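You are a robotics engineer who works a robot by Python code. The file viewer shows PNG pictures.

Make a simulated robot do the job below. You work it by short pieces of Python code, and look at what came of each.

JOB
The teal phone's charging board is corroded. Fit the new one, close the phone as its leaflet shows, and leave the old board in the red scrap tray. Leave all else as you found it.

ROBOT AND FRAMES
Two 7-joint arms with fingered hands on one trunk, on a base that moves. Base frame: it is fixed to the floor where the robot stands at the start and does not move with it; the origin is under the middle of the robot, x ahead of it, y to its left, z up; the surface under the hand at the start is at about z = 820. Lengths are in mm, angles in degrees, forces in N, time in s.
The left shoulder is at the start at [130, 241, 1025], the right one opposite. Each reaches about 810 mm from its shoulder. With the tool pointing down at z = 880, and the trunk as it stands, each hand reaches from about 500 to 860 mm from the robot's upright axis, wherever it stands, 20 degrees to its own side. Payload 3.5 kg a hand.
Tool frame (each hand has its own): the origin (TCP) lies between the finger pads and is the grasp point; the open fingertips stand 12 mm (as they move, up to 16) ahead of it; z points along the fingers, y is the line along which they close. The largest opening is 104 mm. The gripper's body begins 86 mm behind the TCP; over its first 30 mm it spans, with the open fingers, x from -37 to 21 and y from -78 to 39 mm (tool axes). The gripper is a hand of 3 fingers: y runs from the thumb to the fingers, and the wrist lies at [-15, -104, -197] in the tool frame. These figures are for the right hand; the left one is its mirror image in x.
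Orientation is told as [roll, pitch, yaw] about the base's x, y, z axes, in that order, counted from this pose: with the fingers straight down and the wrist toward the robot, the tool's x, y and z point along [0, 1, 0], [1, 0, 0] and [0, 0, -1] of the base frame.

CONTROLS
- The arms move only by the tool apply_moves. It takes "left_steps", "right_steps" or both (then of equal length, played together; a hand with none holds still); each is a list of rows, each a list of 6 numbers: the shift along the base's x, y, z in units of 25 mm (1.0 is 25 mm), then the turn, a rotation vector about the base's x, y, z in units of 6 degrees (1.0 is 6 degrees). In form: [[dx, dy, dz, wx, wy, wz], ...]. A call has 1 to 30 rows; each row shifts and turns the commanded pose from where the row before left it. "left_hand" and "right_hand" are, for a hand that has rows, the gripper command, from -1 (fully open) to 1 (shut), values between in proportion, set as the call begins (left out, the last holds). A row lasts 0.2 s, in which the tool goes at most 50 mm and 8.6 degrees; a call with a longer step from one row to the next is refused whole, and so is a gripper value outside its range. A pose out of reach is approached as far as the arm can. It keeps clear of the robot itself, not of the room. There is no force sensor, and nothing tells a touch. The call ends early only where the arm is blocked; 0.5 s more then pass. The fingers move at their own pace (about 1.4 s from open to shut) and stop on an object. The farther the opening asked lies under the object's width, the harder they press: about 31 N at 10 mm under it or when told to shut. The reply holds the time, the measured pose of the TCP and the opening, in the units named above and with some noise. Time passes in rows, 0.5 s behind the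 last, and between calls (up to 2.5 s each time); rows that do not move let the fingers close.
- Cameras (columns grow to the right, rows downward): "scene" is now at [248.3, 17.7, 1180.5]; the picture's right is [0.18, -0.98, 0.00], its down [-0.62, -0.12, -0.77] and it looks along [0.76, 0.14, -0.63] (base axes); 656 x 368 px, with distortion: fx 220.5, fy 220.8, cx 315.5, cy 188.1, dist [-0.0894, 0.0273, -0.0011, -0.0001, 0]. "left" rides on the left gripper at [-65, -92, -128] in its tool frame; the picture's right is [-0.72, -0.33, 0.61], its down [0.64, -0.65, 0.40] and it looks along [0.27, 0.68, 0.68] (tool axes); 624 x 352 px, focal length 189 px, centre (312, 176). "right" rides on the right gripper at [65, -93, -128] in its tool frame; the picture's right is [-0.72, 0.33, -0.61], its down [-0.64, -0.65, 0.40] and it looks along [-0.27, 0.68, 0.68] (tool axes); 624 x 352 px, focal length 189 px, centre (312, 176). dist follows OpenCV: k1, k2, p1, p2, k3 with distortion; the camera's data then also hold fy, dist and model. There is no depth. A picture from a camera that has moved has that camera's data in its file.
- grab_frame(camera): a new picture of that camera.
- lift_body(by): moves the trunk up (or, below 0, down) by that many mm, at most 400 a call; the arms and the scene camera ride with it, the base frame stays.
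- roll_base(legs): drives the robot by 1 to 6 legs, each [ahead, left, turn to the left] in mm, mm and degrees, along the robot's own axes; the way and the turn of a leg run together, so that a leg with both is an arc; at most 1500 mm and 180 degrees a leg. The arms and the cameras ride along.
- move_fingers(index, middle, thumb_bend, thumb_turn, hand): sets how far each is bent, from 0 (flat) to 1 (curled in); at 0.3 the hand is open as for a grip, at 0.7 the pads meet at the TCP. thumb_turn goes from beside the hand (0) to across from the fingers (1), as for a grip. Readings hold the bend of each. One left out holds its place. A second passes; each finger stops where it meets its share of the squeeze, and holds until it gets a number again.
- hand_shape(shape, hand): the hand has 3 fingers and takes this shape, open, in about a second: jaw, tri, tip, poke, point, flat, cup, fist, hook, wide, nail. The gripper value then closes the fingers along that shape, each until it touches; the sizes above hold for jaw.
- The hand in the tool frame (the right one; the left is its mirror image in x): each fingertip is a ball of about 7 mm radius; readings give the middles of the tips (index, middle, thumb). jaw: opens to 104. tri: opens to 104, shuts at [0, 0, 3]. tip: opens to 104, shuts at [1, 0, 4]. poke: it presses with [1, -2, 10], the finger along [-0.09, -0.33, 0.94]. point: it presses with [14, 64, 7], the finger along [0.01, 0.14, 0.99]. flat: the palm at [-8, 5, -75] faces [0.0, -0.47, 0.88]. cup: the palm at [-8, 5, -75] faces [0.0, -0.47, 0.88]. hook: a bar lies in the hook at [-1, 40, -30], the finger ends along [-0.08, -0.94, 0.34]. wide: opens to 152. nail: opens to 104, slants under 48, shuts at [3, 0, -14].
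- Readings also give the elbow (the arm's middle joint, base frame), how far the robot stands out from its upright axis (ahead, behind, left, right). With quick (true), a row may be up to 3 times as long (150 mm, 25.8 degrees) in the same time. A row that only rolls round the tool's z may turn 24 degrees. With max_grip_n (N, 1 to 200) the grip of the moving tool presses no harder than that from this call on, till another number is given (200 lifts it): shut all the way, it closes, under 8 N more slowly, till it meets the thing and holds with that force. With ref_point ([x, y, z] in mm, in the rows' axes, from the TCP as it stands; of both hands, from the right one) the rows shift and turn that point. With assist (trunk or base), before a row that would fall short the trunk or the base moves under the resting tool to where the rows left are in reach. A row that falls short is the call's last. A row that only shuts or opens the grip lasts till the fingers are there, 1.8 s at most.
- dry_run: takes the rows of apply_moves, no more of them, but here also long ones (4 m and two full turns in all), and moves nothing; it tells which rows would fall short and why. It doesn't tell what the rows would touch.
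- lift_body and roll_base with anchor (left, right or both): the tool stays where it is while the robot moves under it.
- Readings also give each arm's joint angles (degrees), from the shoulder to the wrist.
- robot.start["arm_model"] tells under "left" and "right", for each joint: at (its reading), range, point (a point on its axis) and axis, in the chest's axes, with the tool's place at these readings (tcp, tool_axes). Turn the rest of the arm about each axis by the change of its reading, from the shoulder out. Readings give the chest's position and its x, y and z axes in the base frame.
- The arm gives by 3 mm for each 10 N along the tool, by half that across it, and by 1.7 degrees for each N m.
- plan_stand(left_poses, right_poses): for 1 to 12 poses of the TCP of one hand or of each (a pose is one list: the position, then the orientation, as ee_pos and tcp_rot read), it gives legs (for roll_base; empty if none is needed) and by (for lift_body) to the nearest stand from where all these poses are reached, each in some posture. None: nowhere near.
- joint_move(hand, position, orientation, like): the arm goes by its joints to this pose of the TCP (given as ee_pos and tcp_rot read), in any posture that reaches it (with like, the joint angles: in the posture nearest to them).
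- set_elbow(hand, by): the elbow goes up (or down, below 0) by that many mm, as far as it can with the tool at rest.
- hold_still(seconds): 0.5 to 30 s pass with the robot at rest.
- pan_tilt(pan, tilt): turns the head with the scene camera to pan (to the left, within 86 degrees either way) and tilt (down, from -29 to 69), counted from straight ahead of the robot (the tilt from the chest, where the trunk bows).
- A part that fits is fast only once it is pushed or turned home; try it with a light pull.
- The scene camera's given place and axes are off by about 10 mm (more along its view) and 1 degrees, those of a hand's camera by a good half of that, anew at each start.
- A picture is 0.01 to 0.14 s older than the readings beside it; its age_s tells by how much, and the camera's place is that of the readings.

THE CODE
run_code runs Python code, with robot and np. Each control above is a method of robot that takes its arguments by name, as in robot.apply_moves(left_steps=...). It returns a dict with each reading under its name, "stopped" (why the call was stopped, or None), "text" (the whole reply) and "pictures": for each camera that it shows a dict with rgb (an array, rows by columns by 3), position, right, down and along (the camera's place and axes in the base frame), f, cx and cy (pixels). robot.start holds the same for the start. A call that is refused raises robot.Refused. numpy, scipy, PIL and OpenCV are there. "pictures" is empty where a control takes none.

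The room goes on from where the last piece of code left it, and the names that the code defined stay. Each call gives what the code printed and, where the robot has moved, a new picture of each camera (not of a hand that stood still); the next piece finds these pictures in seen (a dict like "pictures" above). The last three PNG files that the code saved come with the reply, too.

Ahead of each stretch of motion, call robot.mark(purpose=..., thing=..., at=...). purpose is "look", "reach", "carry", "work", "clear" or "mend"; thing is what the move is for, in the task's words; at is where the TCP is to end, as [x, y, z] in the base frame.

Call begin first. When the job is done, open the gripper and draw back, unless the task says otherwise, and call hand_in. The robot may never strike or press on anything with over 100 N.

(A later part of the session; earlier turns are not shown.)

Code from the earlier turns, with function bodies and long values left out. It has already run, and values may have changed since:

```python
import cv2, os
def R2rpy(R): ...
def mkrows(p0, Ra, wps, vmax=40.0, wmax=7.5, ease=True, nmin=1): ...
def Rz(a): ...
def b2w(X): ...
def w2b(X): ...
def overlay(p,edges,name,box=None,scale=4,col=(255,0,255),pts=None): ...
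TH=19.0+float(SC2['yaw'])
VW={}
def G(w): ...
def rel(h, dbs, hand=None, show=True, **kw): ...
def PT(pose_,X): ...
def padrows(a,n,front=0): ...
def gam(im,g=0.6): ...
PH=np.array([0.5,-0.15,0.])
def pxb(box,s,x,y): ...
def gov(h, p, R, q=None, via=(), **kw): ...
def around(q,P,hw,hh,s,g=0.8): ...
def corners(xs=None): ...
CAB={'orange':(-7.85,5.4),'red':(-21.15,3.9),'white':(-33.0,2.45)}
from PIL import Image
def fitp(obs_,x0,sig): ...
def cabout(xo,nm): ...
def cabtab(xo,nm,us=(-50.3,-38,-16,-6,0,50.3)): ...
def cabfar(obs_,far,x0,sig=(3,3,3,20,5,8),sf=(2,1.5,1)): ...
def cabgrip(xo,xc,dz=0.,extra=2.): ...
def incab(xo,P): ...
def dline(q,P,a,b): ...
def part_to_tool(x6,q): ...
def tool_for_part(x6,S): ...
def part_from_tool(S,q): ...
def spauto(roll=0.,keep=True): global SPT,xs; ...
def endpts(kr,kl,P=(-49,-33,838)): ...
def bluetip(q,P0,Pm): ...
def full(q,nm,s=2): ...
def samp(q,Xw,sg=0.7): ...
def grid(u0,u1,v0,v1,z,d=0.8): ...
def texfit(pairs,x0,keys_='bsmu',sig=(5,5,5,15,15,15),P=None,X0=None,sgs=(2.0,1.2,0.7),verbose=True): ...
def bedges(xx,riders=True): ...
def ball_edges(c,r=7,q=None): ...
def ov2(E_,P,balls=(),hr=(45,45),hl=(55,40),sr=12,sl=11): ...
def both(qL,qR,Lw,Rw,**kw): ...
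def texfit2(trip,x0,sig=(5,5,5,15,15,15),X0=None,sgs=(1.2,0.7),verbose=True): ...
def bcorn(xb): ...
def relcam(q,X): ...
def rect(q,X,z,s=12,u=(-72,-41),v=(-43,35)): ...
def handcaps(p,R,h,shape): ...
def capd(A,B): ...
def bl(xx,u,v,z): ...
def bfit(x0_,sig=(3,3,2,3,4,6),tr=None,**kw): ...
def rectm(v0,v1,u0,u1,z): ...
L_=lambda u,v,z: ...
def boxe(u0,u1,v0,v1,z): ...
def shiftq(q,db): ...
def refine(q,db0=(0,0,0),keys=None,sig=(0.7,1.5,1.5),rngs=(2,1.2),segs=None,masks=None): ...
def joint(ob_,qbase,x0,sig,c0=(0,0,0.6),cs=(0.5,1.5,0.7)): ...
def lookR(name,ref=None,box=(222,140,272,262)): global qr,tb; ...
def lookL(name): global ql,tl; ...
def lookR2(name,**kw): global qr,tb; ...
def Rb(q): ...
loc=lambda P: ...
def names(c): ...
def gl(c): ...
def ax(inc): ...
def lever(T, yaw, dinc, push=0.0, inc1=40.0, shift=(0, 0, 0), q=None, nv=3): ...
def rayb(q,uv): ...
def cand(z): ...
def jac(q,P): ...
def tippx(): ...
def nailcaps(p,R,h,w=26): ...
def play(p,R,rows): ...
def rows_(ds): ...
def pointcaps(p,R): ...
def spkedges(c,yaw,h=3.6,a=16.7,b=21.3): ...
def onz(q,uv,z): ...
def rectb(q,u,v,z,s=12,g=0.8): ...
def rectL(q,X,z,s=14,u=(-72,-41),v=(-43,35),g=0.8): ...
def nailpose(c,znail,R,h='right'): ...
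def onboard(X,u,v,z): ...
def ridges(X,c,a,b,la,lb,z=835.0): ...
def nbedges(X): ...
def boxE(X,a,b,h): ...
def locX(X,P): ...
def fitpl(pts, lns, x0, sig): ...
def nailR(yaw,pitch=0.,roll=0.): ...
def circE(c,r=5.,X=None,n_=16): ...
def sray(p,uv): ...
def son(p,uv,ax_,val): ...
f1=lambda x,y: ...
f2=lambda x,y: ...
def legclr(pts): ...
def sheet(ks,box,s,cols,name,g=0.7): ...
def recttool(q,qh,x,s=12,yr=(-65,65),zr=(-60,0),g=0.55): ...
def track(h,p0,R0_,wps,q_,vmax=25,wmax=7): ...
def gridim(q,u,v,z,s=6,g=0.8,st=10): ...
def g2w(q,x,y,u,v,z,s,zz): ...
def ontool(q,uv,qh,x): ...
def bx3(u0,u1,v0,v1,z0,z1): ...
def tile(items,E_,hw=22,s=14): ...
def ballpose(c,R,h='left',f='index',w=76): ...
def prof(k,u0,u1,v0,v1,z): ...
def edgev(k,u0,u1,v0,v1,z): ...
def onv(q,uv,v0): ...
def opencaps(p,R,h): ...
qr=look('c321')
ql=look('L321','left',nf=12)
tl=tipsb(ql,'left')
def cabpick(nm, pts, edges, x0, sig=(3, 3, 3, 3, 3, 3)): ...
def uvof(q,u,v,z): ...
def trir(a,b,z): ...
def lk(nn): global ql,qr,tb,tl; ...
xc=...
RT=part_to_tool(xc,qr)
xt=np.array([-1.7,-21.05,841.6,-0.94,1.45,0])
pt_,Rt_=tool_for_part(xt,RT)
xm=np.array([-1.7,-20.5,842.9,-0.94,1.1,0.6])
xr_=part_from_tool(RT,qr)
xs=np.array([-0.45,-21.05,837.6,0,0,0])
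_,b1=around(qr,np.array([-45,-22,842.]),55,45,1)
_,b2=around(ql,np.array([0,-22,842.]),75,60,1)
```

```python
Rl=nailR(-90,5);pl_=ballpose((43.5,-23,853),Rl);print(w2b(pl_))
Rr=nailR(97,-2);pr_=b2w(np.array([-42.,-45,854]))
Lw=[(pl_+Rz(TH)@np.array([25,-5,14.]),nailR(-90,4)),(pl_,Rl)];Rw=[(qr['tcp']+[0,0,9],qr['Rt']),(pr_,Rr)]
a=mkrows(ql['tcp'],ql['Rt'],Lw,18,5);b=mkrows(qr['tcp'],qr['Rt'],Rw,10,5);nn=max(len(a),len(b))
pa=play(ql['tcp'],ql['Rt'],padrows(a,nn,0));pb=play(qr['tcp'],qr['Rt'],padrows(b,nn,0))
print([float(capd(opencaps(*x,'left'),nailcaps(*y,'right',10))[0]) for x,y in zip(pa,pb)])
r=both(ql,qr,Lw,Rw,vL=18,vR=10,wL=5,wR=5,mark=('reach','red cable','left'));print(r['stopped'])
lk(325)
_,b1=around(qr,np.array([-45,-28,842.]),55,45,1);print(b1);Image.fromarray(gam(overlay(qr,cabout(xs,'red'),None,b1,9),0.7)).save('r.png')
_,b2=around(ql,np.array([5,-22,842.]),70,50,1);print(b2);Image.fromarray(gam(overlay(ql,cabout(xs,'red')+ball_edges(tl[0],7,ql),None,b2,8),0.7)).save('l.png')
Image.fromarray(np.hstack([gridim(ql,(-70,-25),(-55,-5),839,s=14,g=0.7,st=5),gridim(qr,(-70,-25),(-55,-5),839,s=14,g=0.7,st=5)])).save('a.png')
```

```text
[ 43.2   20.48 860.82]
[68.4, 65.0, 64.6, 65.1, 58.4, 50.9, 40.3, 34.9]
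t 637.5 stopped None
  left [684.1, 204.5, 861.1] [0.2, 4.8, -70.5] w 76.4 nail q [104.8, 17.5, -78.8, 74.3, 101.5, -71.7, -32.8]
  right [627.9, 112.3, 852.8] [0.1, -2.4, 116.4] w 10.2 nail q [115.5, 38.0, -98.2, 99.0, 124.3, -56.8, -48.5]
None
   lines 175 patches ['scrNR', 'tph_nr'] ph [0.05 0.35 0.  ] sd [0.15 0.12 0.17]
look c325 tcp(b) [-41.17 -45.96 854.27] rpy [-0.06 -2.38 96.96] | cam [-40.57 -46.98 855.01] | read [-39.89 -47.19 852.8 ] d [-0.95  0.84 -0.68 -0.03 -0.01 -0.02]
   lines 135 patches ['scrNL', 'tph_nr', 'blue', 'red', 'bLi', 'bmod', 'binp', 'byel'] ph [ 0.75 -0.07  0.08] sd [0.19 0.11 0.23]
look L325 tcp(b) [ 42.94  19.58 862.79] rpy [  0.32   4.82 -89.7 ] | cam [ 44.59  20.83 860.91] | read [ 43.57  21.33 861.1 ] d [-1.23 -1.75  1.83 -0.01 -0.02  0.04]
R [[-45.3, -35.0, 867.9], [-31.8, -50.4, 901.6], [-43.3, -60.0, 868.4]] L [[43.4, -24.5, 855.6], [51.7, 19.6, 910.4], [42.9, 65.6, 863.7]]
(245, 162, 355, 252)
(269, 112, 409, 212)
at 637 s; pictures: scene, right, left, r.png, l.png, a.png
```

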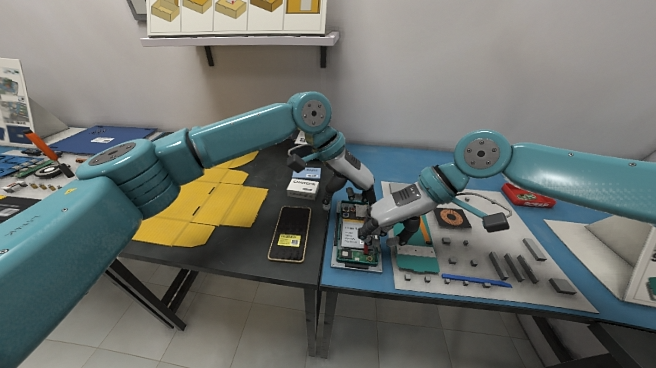

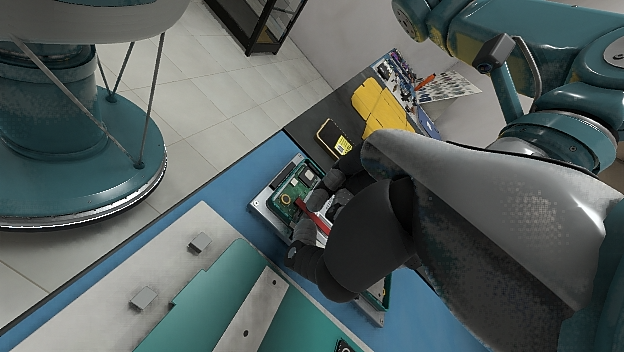

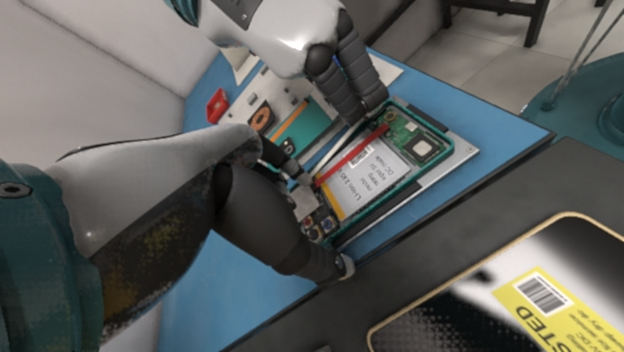

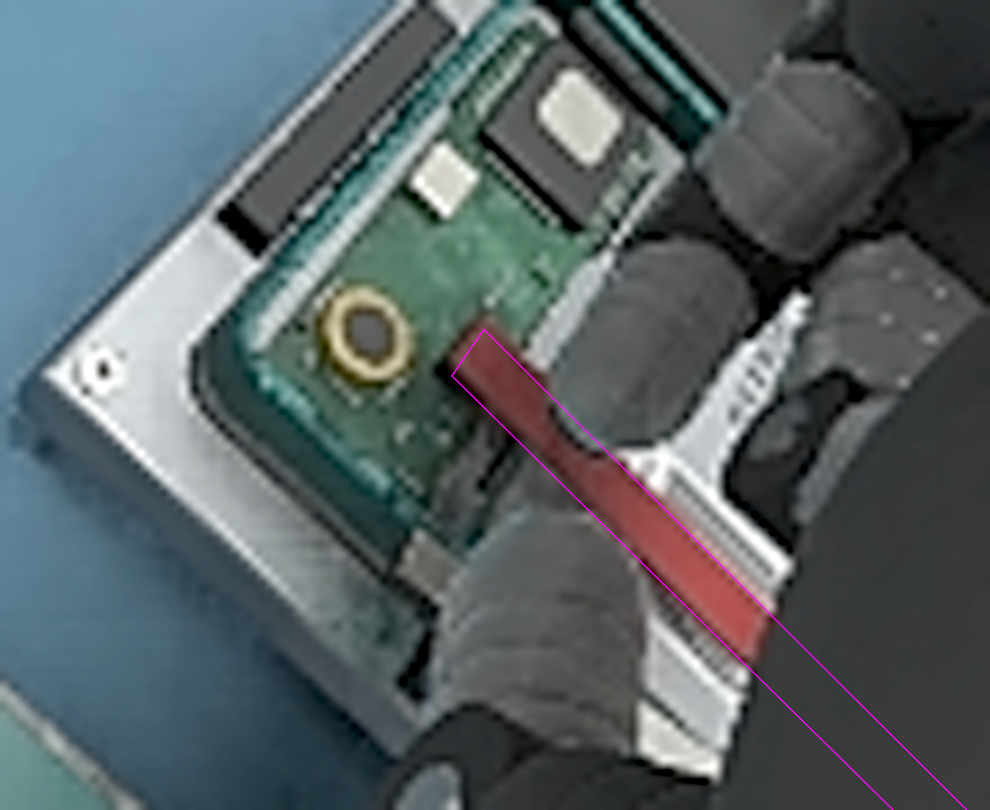

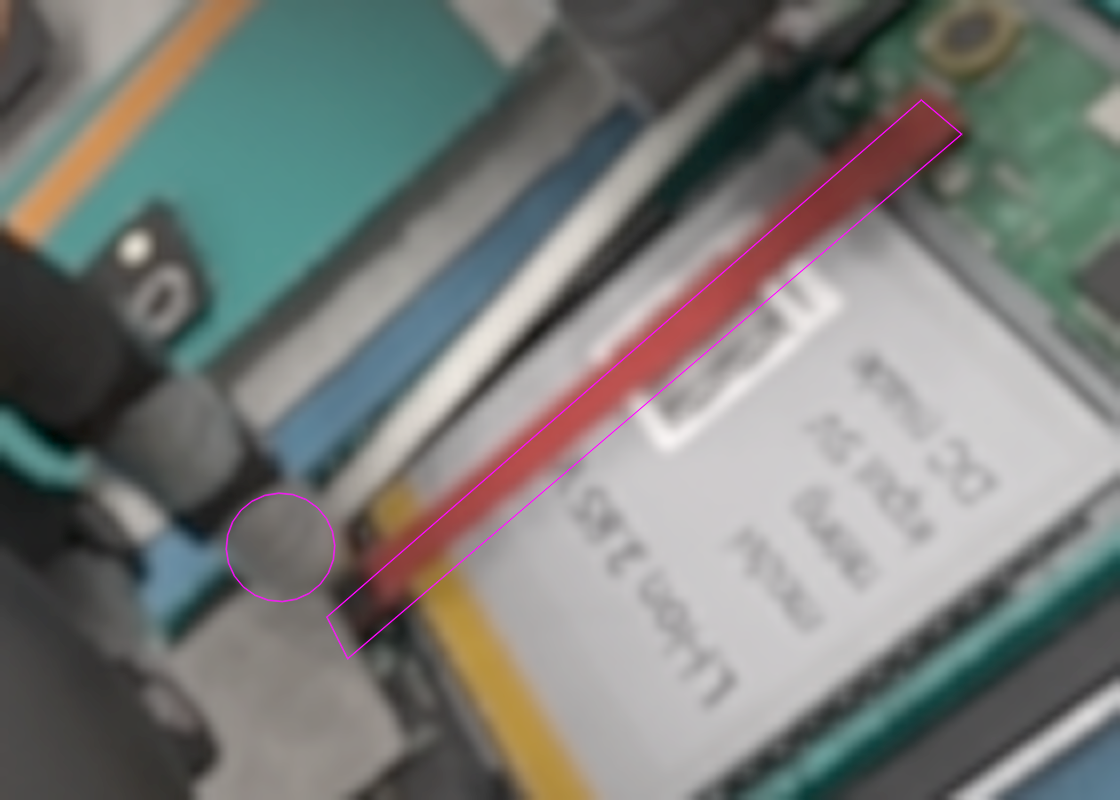

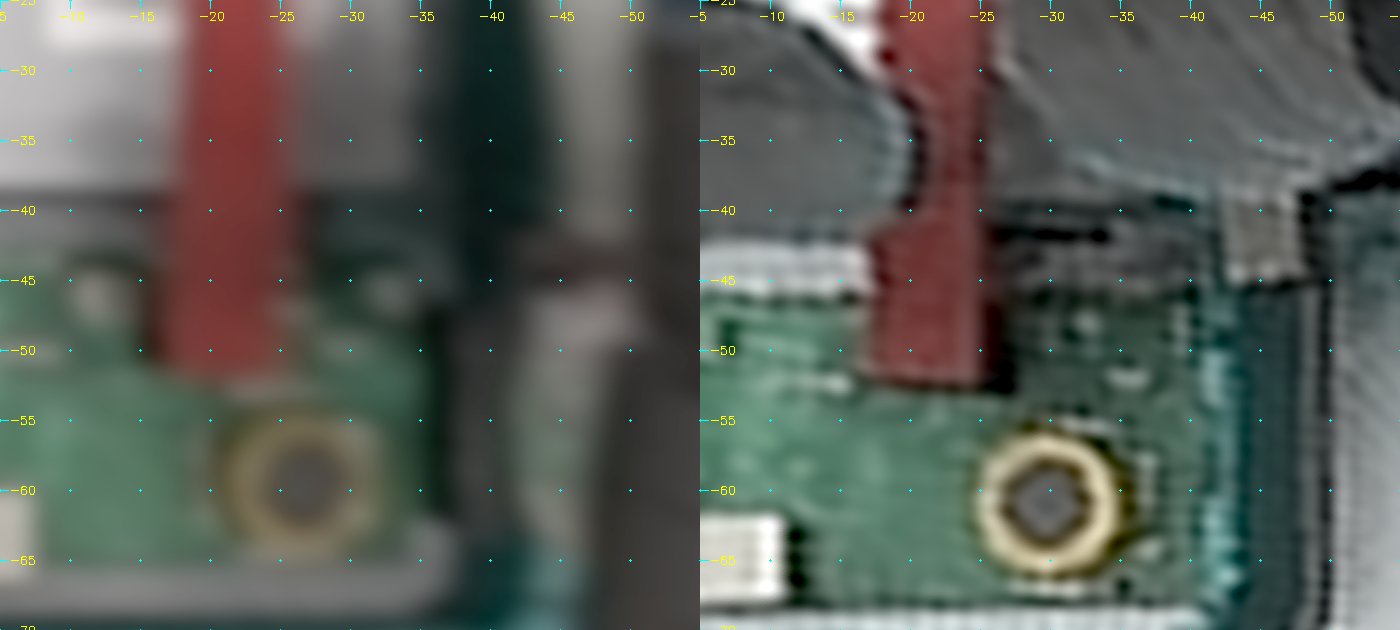

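```python
robot.mark(purpose='work',thing='red cable',at=[float(x) for x in b2w(w2b(ql['tcp'])+[1.6,3.4,-10])])
rel('left',[(0,0.8,-4),(0,0.4,-4),(0,0,-2),(0,0,-1.8),(0,0,0),(0.5,0.7,0),(0.6,0.8,0),(0.5,0.7,0),(0,0,0)])
lk(326)
def cabview(nm,z=838.3):
    v0=CAB[nm][0]
    a=np.hstack([gridim(ql,(20,60),(v0-16,v0+16),z,s=14,g=0.7,st=5),gridim(ql,(-64,-24),(v0-16,v0+16),z,s=14,g=0.7,st=5),gridim(qr,(-64,-24),(v0-16,v0+16),z,s=14,g=0.7,st=5)])
    Image.fromarray(a).save('a.png')
    xs=np.array([-0.45,v0+0.1,837.6,0,0,0])
    _,b1=around(qr,np.array([-45,-28,842.]),55,45,1);Image.fromarray(gam(overlay(qr,cabout(xs,nm),None,b1,9),0.7)).save('r.png')
    _,b2=around(ql,np.array([5,-22,842.]),70,50,1);print(b1,b2);Image.fromarray(gam(overlay(ql,cabout(xs,nm)+ball_edges(tl[0],7,ql),None,b2,8),0.7)).save('l.png')
cabview('red')
```

```text
t 639.7 stop None [ 43.58  21.96 849.  ] [0.2, 4.2, -70.5] w 77.6 [[-0.3, 45.4, 3.7], [9.0, -4.0, -47.4], [0.2, -45.9, 3.0]]
   lines 174 patches ['scrNL', 'scrNR', 'tph_nr'] ph [0.05 0.35 0.  ] sd [0.14 0.12 0.16]
look c326 tcp(b) [-41.71 -46.05 854.59] rpy [-0.04 -2.29 96.93] | cam [-40.55 -46.4  854.61] | read [-40.43 -47.21 853.2 ] d [-1.17 -0.03  0.01 -0.02 -0.02  0.04]
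   lines 140 patches ['scrNL', 'blue', 'bLi', 'bmod', 'binp', 'byel'] ph [ 0.83 -0.06  0.04] sd [0.19 0.1  0.25]
look L326 tcp(b) [ 42.85  20.84 852.01] rpy [  0.18   4.26 -89.84] | cam [ 43.09  22.11 849.94] | read [ 43.58  21.96 849.  ] d [ 0.06 -1.33  2.01 -0.01 -0.04  0.05]
R [[-45.9, -35.1, 868.2], [-32.3, -50.4, 901.9], [-43.8, -60.1, 868.8]] L [[42.7, -24.2, 845.0], [51.7, 21.3, 899.6], [42.9, 66.8, 852.4]]
(245, 163, 355, 253) (263, 107, 403, 207)
at 640 s; pictures: scene, left, a.png, r.png, l.png
```

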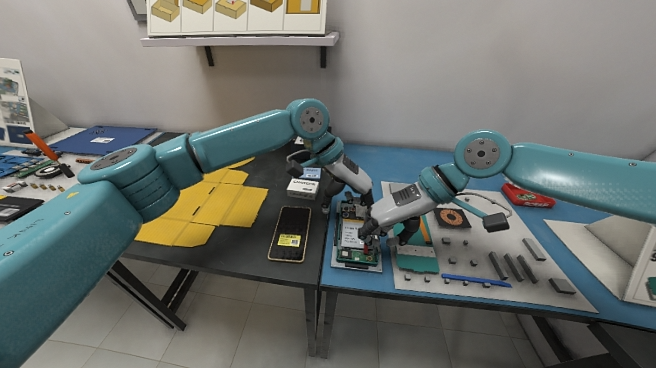

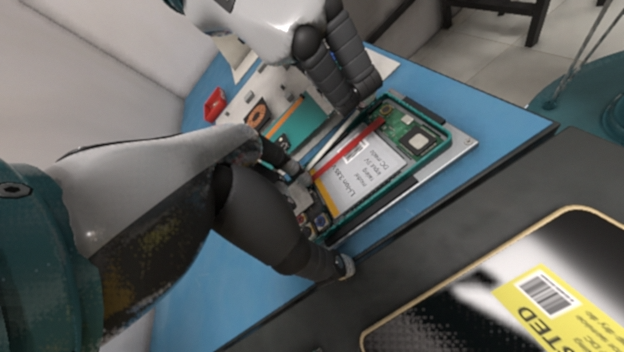

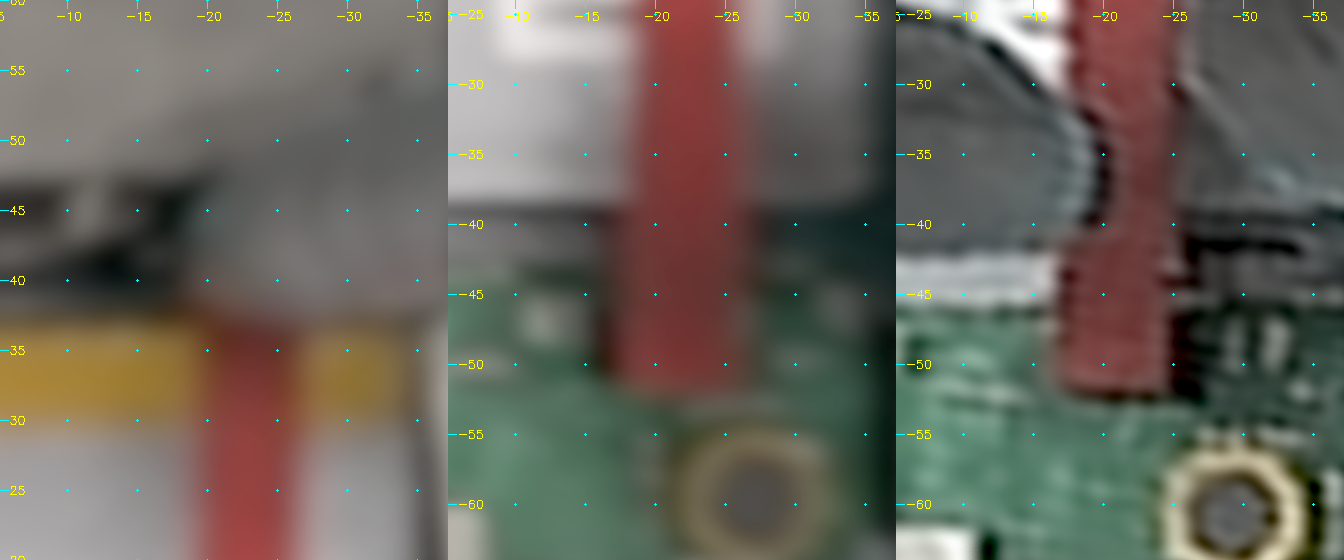

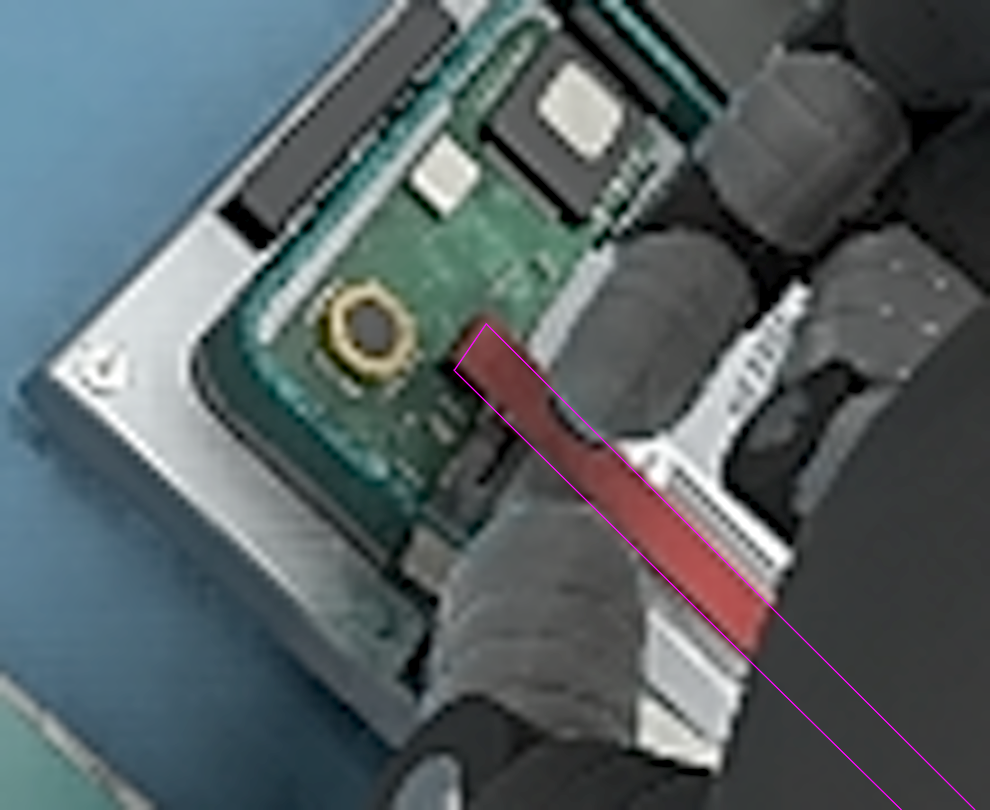

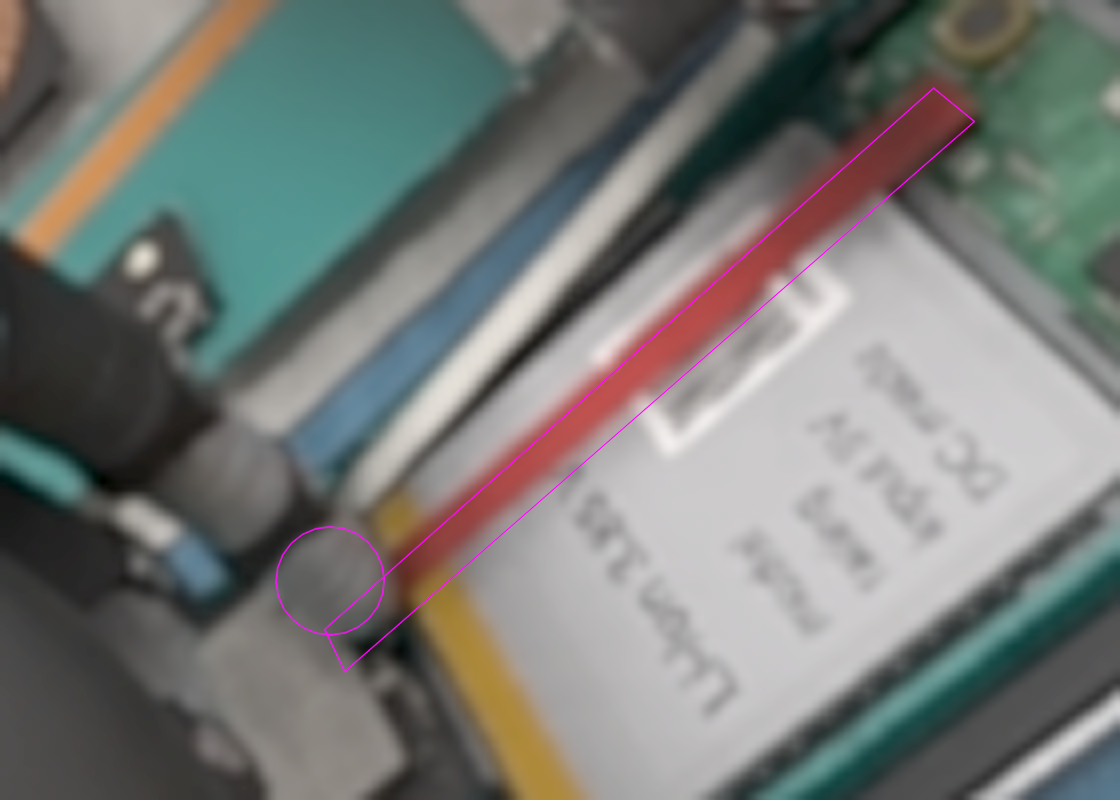

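```python
rel('left',[(0.7,0.7,0.2),(0.7,0.7,0.2),(0.6,0.7,0),(0,0,0)])
lk(327);cabview('red')
def cabed(q,nm,u0,u1,z):
    v0=CAB[nm][0];im=rectb(q,(u0,u1),(v0-10,v0+10),z,10,1.0).astype(float).mean(0);vv=np.arange(v0+10,v0-10,-0.1)[:len(im)]
    s=(im[:,0]-im[:,1]) if nm=='red' else (im[:,0]-im[:,2]) if nm=='orange' else im.mean(1)
    s=s-np.percentile(s,10);m=s>0.5*s.max();i=np.where(m)[0];return round((vv[i[0]]+vv[i[-1]])/2,2),round(vv[i[0]]-vv[i[-1]],1)
for k in ['L325','L326','L327','c325','c326','c327']:
    print(k,[cabed(VW[k],'red',u,u+8,838.3) for u in (-50,-25,0,20)])
```

```text
t 640.9 stop None [ 46.87  24.41 850.  ] [0.0, 4.7, -70.8] w 78.0 [[0.6, 47.6, 3.3], [9.0, -4.0, -47.4], [0.2, -45.9, 3.0]]
   lines 174 patches ['scrNL', 'scrNR', 'tph_nr'] ph [0.05 0.35 0.  ] sd [0.14 0.12 0.17]
look c327 tcp(b) [-41.63 -46.15 854.65] rpy [-0.04 -2.3  96.94] | cam [-40.5  -46.51 854.71] | read [-40.33 -47.24 853.2 ] d [-1.14 -0.02 -0.05 -0.01 -0.01  0.04]
   lines 144 patches ['scrNL', 'tph_nr', 'blue', 'bLi', 'bmod', 'binp', 'byel'] ph [0.75 0.1  0.01] sd [0.19 0.1  0.24]
look L327 tcp(b) [ 45.13  23.26 851.47] rpy [  0.01   4.7  -90.11] | cam [ 45.84  24.28 851.02] | read [ 46.87  24.41 850.  ] d [-0.52 -1.36  0.39  0.01 -0.04  0.09]
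R [[-45.8, -35.2, 868.2], [-32.3, -50.6, 902.0], [-43.8, -60.2, 868.8]] L [[45.6, -23.9, 844.3], [54.1, 23.3, 899.0], [45.4, 69.2, 852.2]]
(245, 163, 355, 253) (263, 103, 403, 203)
L325 [(np.float64(-21.55), np.float64(8.8)), (np.float64(-22.25), np.float64(7.4)), (np.float64(-22.7), np.float64(7.3)), (np.float64(-23.2), np.float64(7.3))]
L326 [(np.float64(-21.55), np.float64(9.0)), (np.float64(-22.15), np.float64(7.4)), (np.float64(-22.55), np.float64(7.2)), (np.float64(-22.9), np.float64(7.3))]
L327 [(np.float64(-21.9), np.float64(8.9)), (np.float64(-21.6), np.float64(7.1)), (np.float64(-21.35), np.float64(7.0)), (np.float64(-21.05), np.float64(7.0))]
c325 [(np.float64(-20.7), np.float64(8.7)), (np.float64(-21.0), np.float64(7.9)), (np.float64(-21.1), np.float64(19.9)), (np.float64(-22.9), np.float64(16.3))]
c326 [(np.float64(-20.75), np.float64(8.6)), (np.float64(-21.05), np.float64(7.8)), (np.float64(-21.1), np.float64(19.9)), (np.float64(-20.35), np.float64(14.0))]
c327 [(np.float64(-21.85), np.float64(8.2)), (np.float64(-21.6), np.float64(7.5)), (np.float64(-23.4), np.float64(15.3)), (np.float64(-21.55), np.float64(10.4))]
at 641 s; pictures: scene, left, a.png, r.png, l.png
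```

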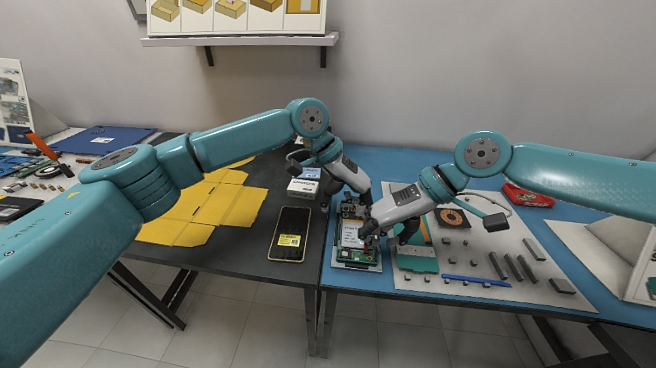

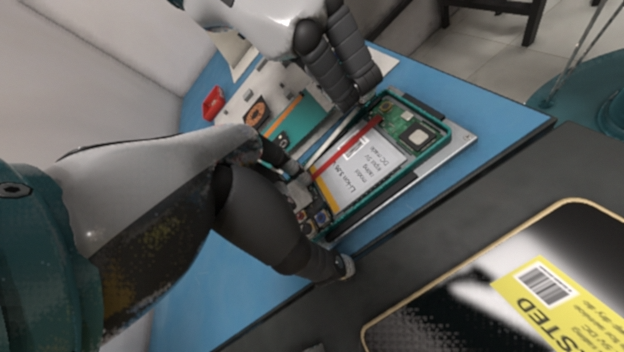

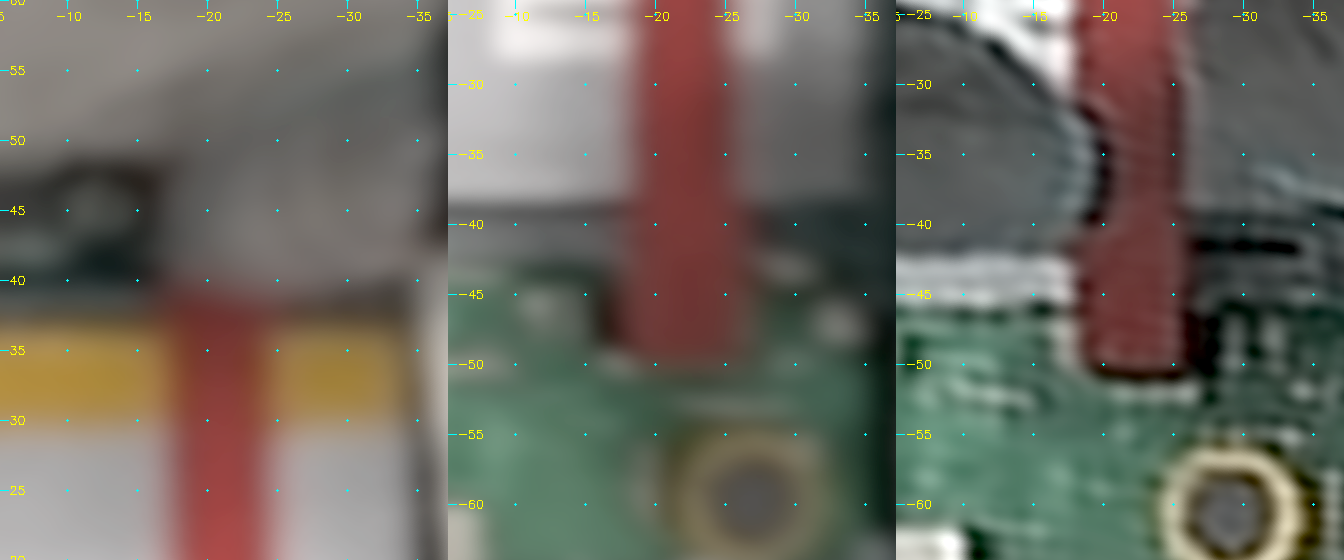

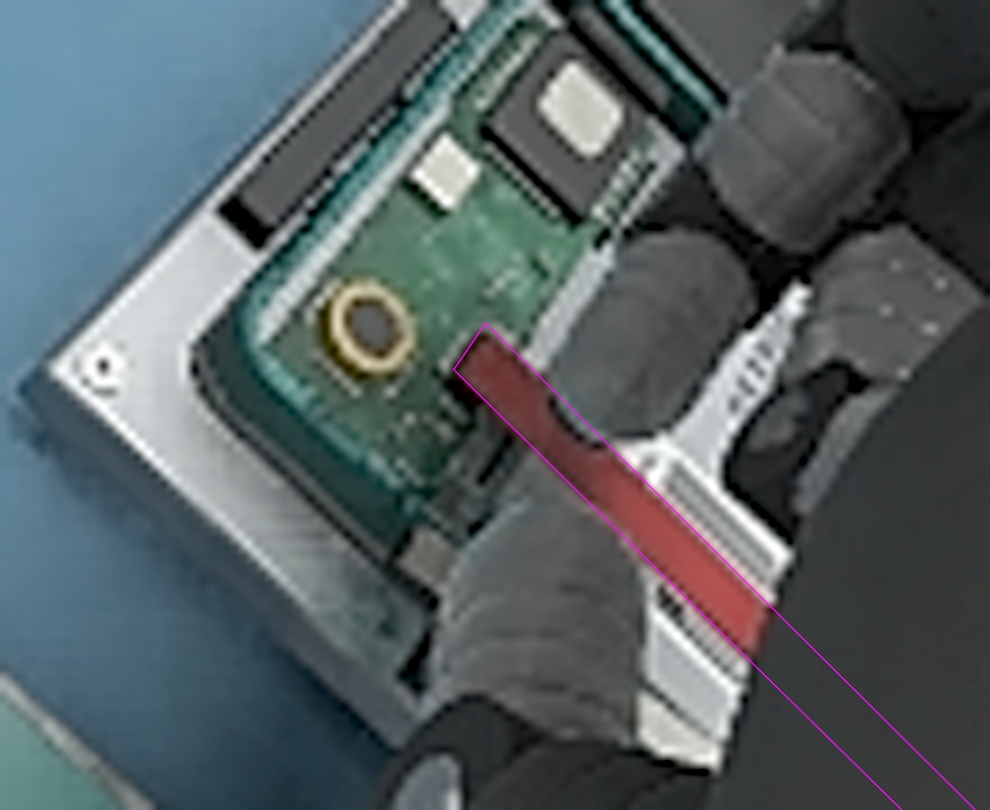

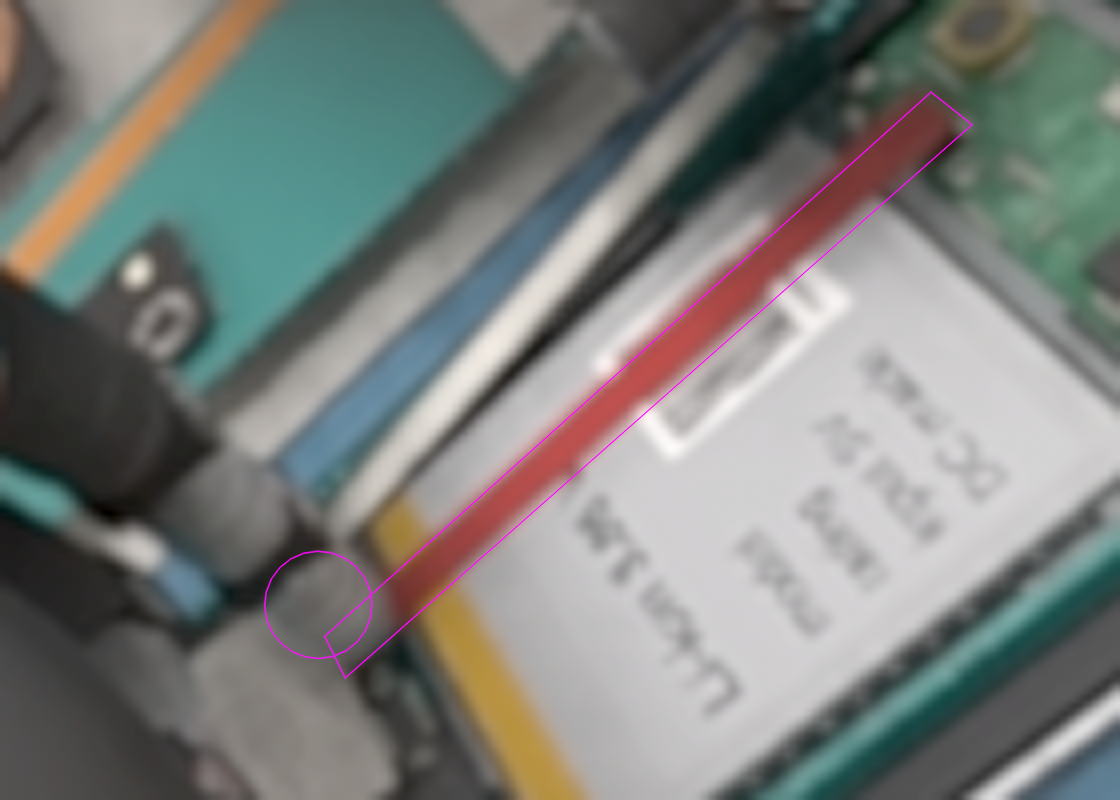

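```python
for k in ['c144','L141','c149','L146','c327','L327']:
    print(k,VW[k].get('ph'),[tuple(map(float,cabed(VW[k],'red',u,u+6,837.6))) for u in (-49,-25,0,20)])
ims=[]
for k in ['c144','L141','c327','L327']:
    im=gridim(VW[k],(-66,-34),(-40,0),837.6,s=16,g=0.6,st=5);cv2.putText(im,k,(30,45),0,0.7,(255,255,0),2);ims.append(im)
Image.fromarray(np.vstack([np.hstack(ims[i:i+2]) for i in range(0,4,2)])).save('a.png')
```

```text
c144 [-0.25  0.44  0.01] [(-18.35, 14.4), (-18.15, 14.0), (-18.2, 14.1), (-18.05, 13.8)]
L141 [0.25 0.16 0.02] [(-18.45, 14.6), (-18.05, 13.8), (-18.05, 13.8), (-18.1, 13.9)]
c149 [-0.19  0.06 -0.07] [(-18.7, 15.1), (-18.45, 14.6), (-12.8, 3.3), (-18.3, 14.3)]
L146 [ 0.22 -0.16  0.03] [(-18.7, 15.1), (-18.45, 14.6), (-18.45, 14.6), (-16.25, 10.2)]
c327 [0.05 0.35 0.  ] [(-21.25, 8.2), (-21.0, 7.5), (-21.8, 18.5), (-23.4, 13.9)]
L327 [0.75 0.1  0.01] [(-22.45, 9.0), (-22.25, 7.0), (-21.95, 7.0), (-21.7, 7.1)]
at 641 s; pictures: a.png
```

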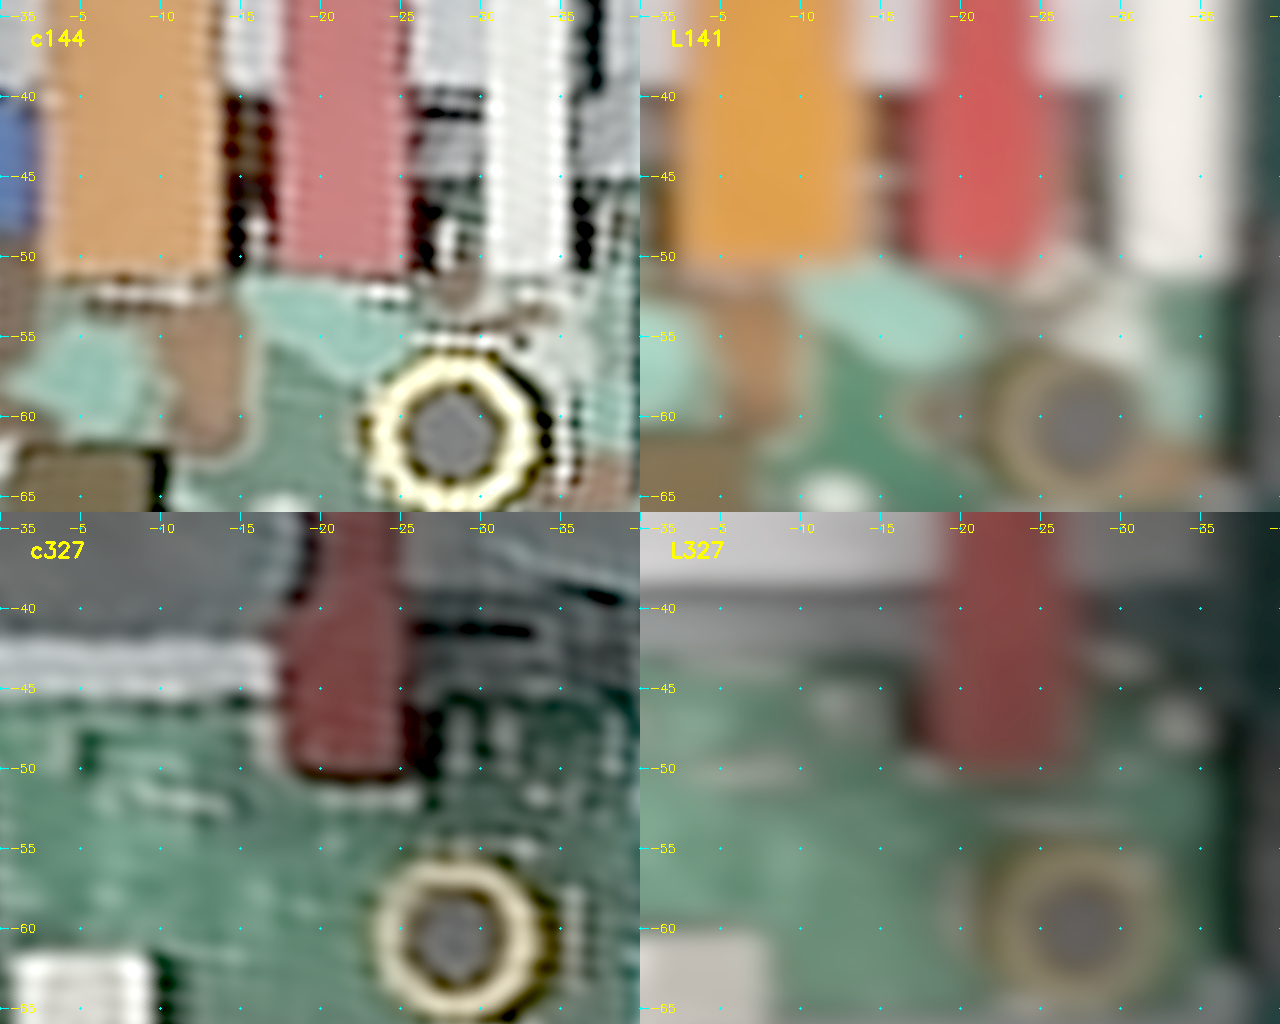

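```python
rel('left',[(-0.5,-0.4,-2),(-0.4,-0.3,-2),(0,0,-2),(0,0,0)])
lk(328)
for k in ['c327','L327','c328','L328']:
    print(k,VW[k].get('ph'),[tuple(map(float,cabed(VW[k],'red',u,u+6,837.6))) for u in (-49,-25,0,20)])
cabview('red',837.6)
```

```text
t 641.9 stop None [ 44.1   23.15 847.7 ] [0.2, 3.8, -70.8] w 75.4 [[0.5, 44.9, 4.1], [9.0, -4.0, -47.4], [0.2, -45.9, 3.0]]
   lines 173 patches ['scrNL', 'scrNR', 'tph_nr'] ph [0.05 0.35 0.  ] sd [0.14 0.12 0.17]
look c328 tcp(b) [-42.06 -45.97 854.77] rpy [-0.06 -2.31 96.95] | cam [-40.94 -46.33 854.94] | read [-39.89 -47.5  853.7 ] d [-1.11 -0.03 -0.16 -0.   -0.01  0.04]
   lines 152 patches ['scrNL', 'blue', 'bLi', 'bmod', 'binp', 'byel'] ph [0.8  0.07 0.02] sd [0.19 0.1  0.23]
look L328 tcp(b) [ 44.52  21.56 849.8 ] rpy [  0.29   3.98 -90.04] | cam [ 45.81  23.35 849.1 ] | read [ 44.1   23.15 847.7 ] d [-0.74 -2.23  0.67 -0.   -0.01  0.08]
R [[-46.2, -35.0, 868.3], [-32.7, -50.4, 902.1], [-44.2, -60.0, 868.9]] L [[45.0, -22.9, 842.6], [53.3, 22.3, 897.4], [44.8, 67.6, 850.0]]
c327 [0.05 0.35 0.  ] [(-21.25, 8.2), (-21.0, 7.5), (-21.8, 18.5), (-23.4, 13.9)]
L327 [0.75 0.1  0.01] [(-22.45, 9.0), (-22.25, 7.0), (-21.95, 7.0), (-21.7, 7.1)]
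c328 [0.05 0.35 0.  ] [(-21.95, 8.6), (-21.35, 7.0), (-23.25, 12.4), (-22.9, 13.7)]
L328 [0.8  0.07 0.02] [(-21.5, 8.9), (-21.6, 6.7), (-21.55, 6.8), (-21.55, 7.0)]
(245, 163, 355, 253) (263, 104, 403, 204)
at 642 s; pictures: scene, a.png, r.png, l.png
```

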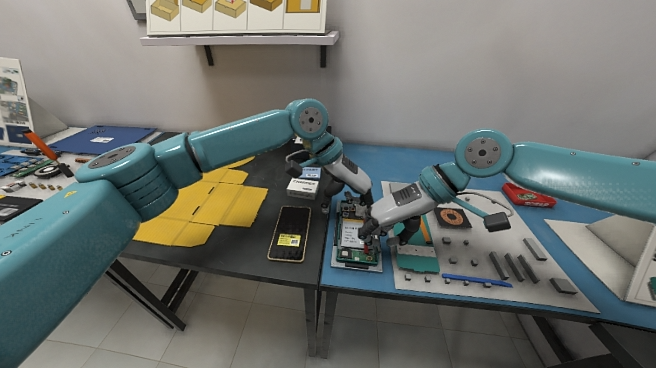

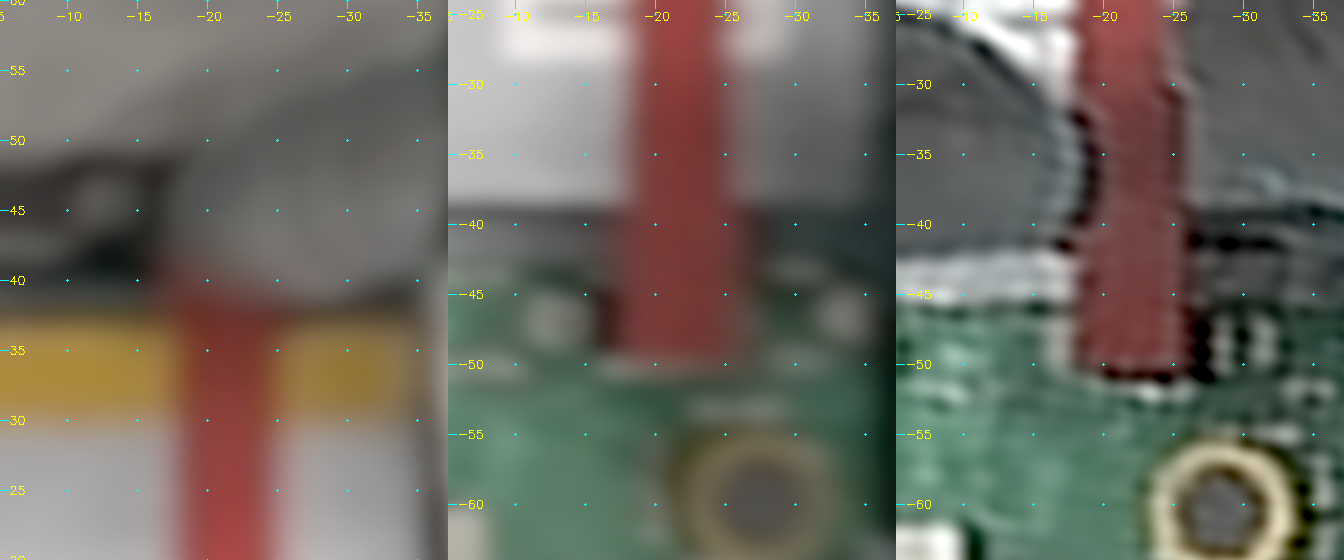

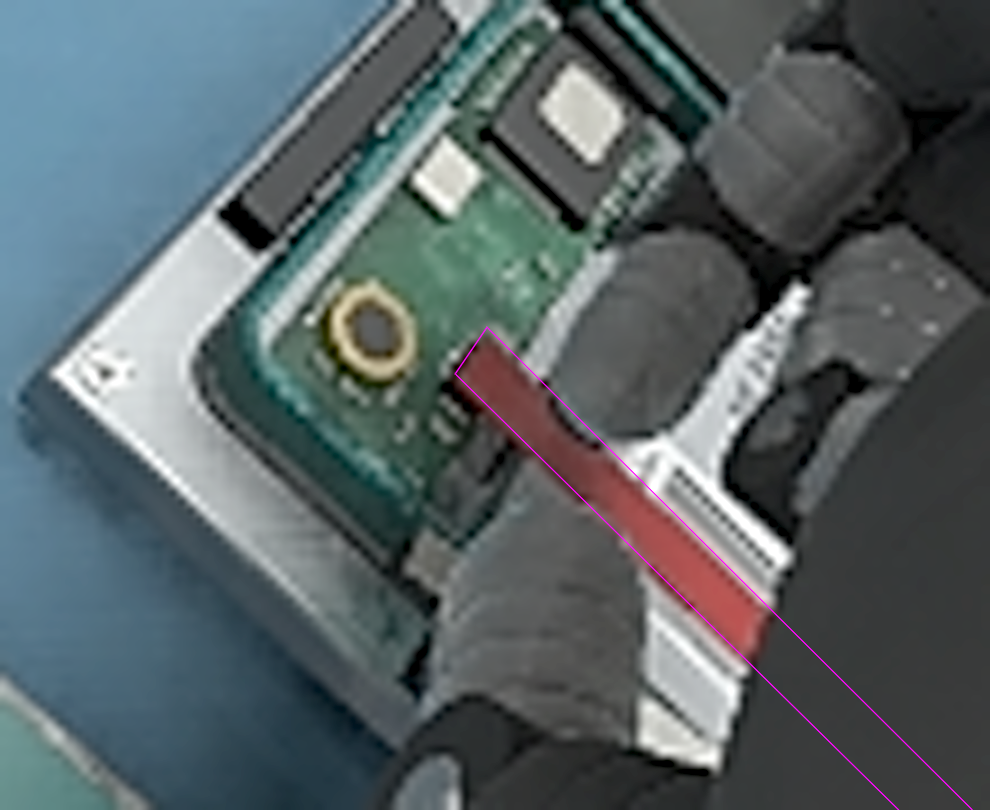

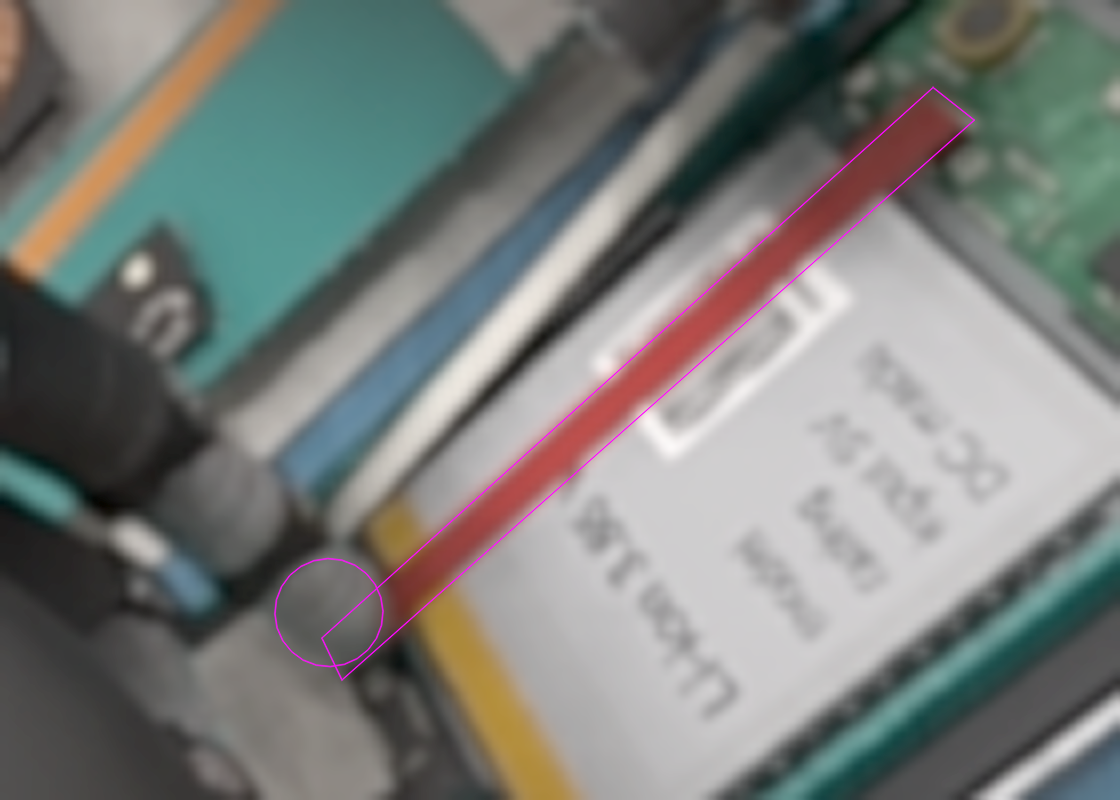

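```python
PH[:]=[0.75,0.08,0.02]
gov('left',b2w(np.array([112,-22,886.])),nailR(-90,2),ql,via=[(ql['tcp']+[0,0,24],ql['Rt'])],vmax=20,mark=('clear','red cable'))
lk(329)
_,b1=around(qr,np.array([-30,-40,842.]),55,45,1);Image.fromarray(gam(overlay(qr,[],None,b1,9),0.7)).save('r.png')
_,b2=around(ql,np.array([5,-30,842.]),75,60,1);print(b1,b2);Image.fromarray(gam(overlay(ql,[],None,b2,8),0.7)).save('l.png')
Image.fromarray(np.hstack([gridim(ql,(-55,62),(-58,-15),841.3,s=10,g=0.7,st=5),gridim(qr,(-55,62),(-58,-15),841.3,s=10,g=0.7,st=5)])).save('a.png')
```

```text
t 643.6 [111.96 -19.4  877.6 ] [-0.6, 3.2, -70.8] w 75.2 [[0.5, 44.9, 4.1], [9.0, -4.0, -47.4], [0.2, -45.9, 3.0]] [0.41, 0.93, 0.4, 0.99]
   lines 174 patches ['scrNL', 'scrNR', 'tph_nr'] ph [0.75 0.08 0.02] sd [0.14 0.12 0.17]
look c329 tcp(b) [-41.48 -46.15 854.53] rpy [-0.04 -2.29 96.94] | cam [-40.28 -46.43 854.66] | read [-40.21 -47.81 854.4 ] d [-1.19 -0.14 -0.14 -0.   -0.02  0.04]
   lines 187 patches ['scrFL', 'blue', 'dark', 'pcb', 'bLi', 'bmod', 'binp', 'byel'] ph [1.05 0.28 0.03] sd [0.28 0.11 0.19]
look L329 tcp(b) [110.47 -20.18 880.39] rpy [ -0.48   3.14 -90.18] | cam [111.41 -17.93 880.37] | read [111.96 -19.4  877.6 ] d [-0.19 -2.44 -0.01 -0.04  0.01  0.07]
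R [[-45.6, -35.2, 868.1], [-32.1, -50.5, 901.9], [-43.6, -60.2, 868.7]] L [[110.8, -64.8, 873.8], [119.9, -18.8, 927.9], [110.8, 25.8, 879.9]]
(251, 183, 361, 273) (348, 84, 498, 204)
at 644 s; pictures: scene, left, r.png, l.png, a.png
```

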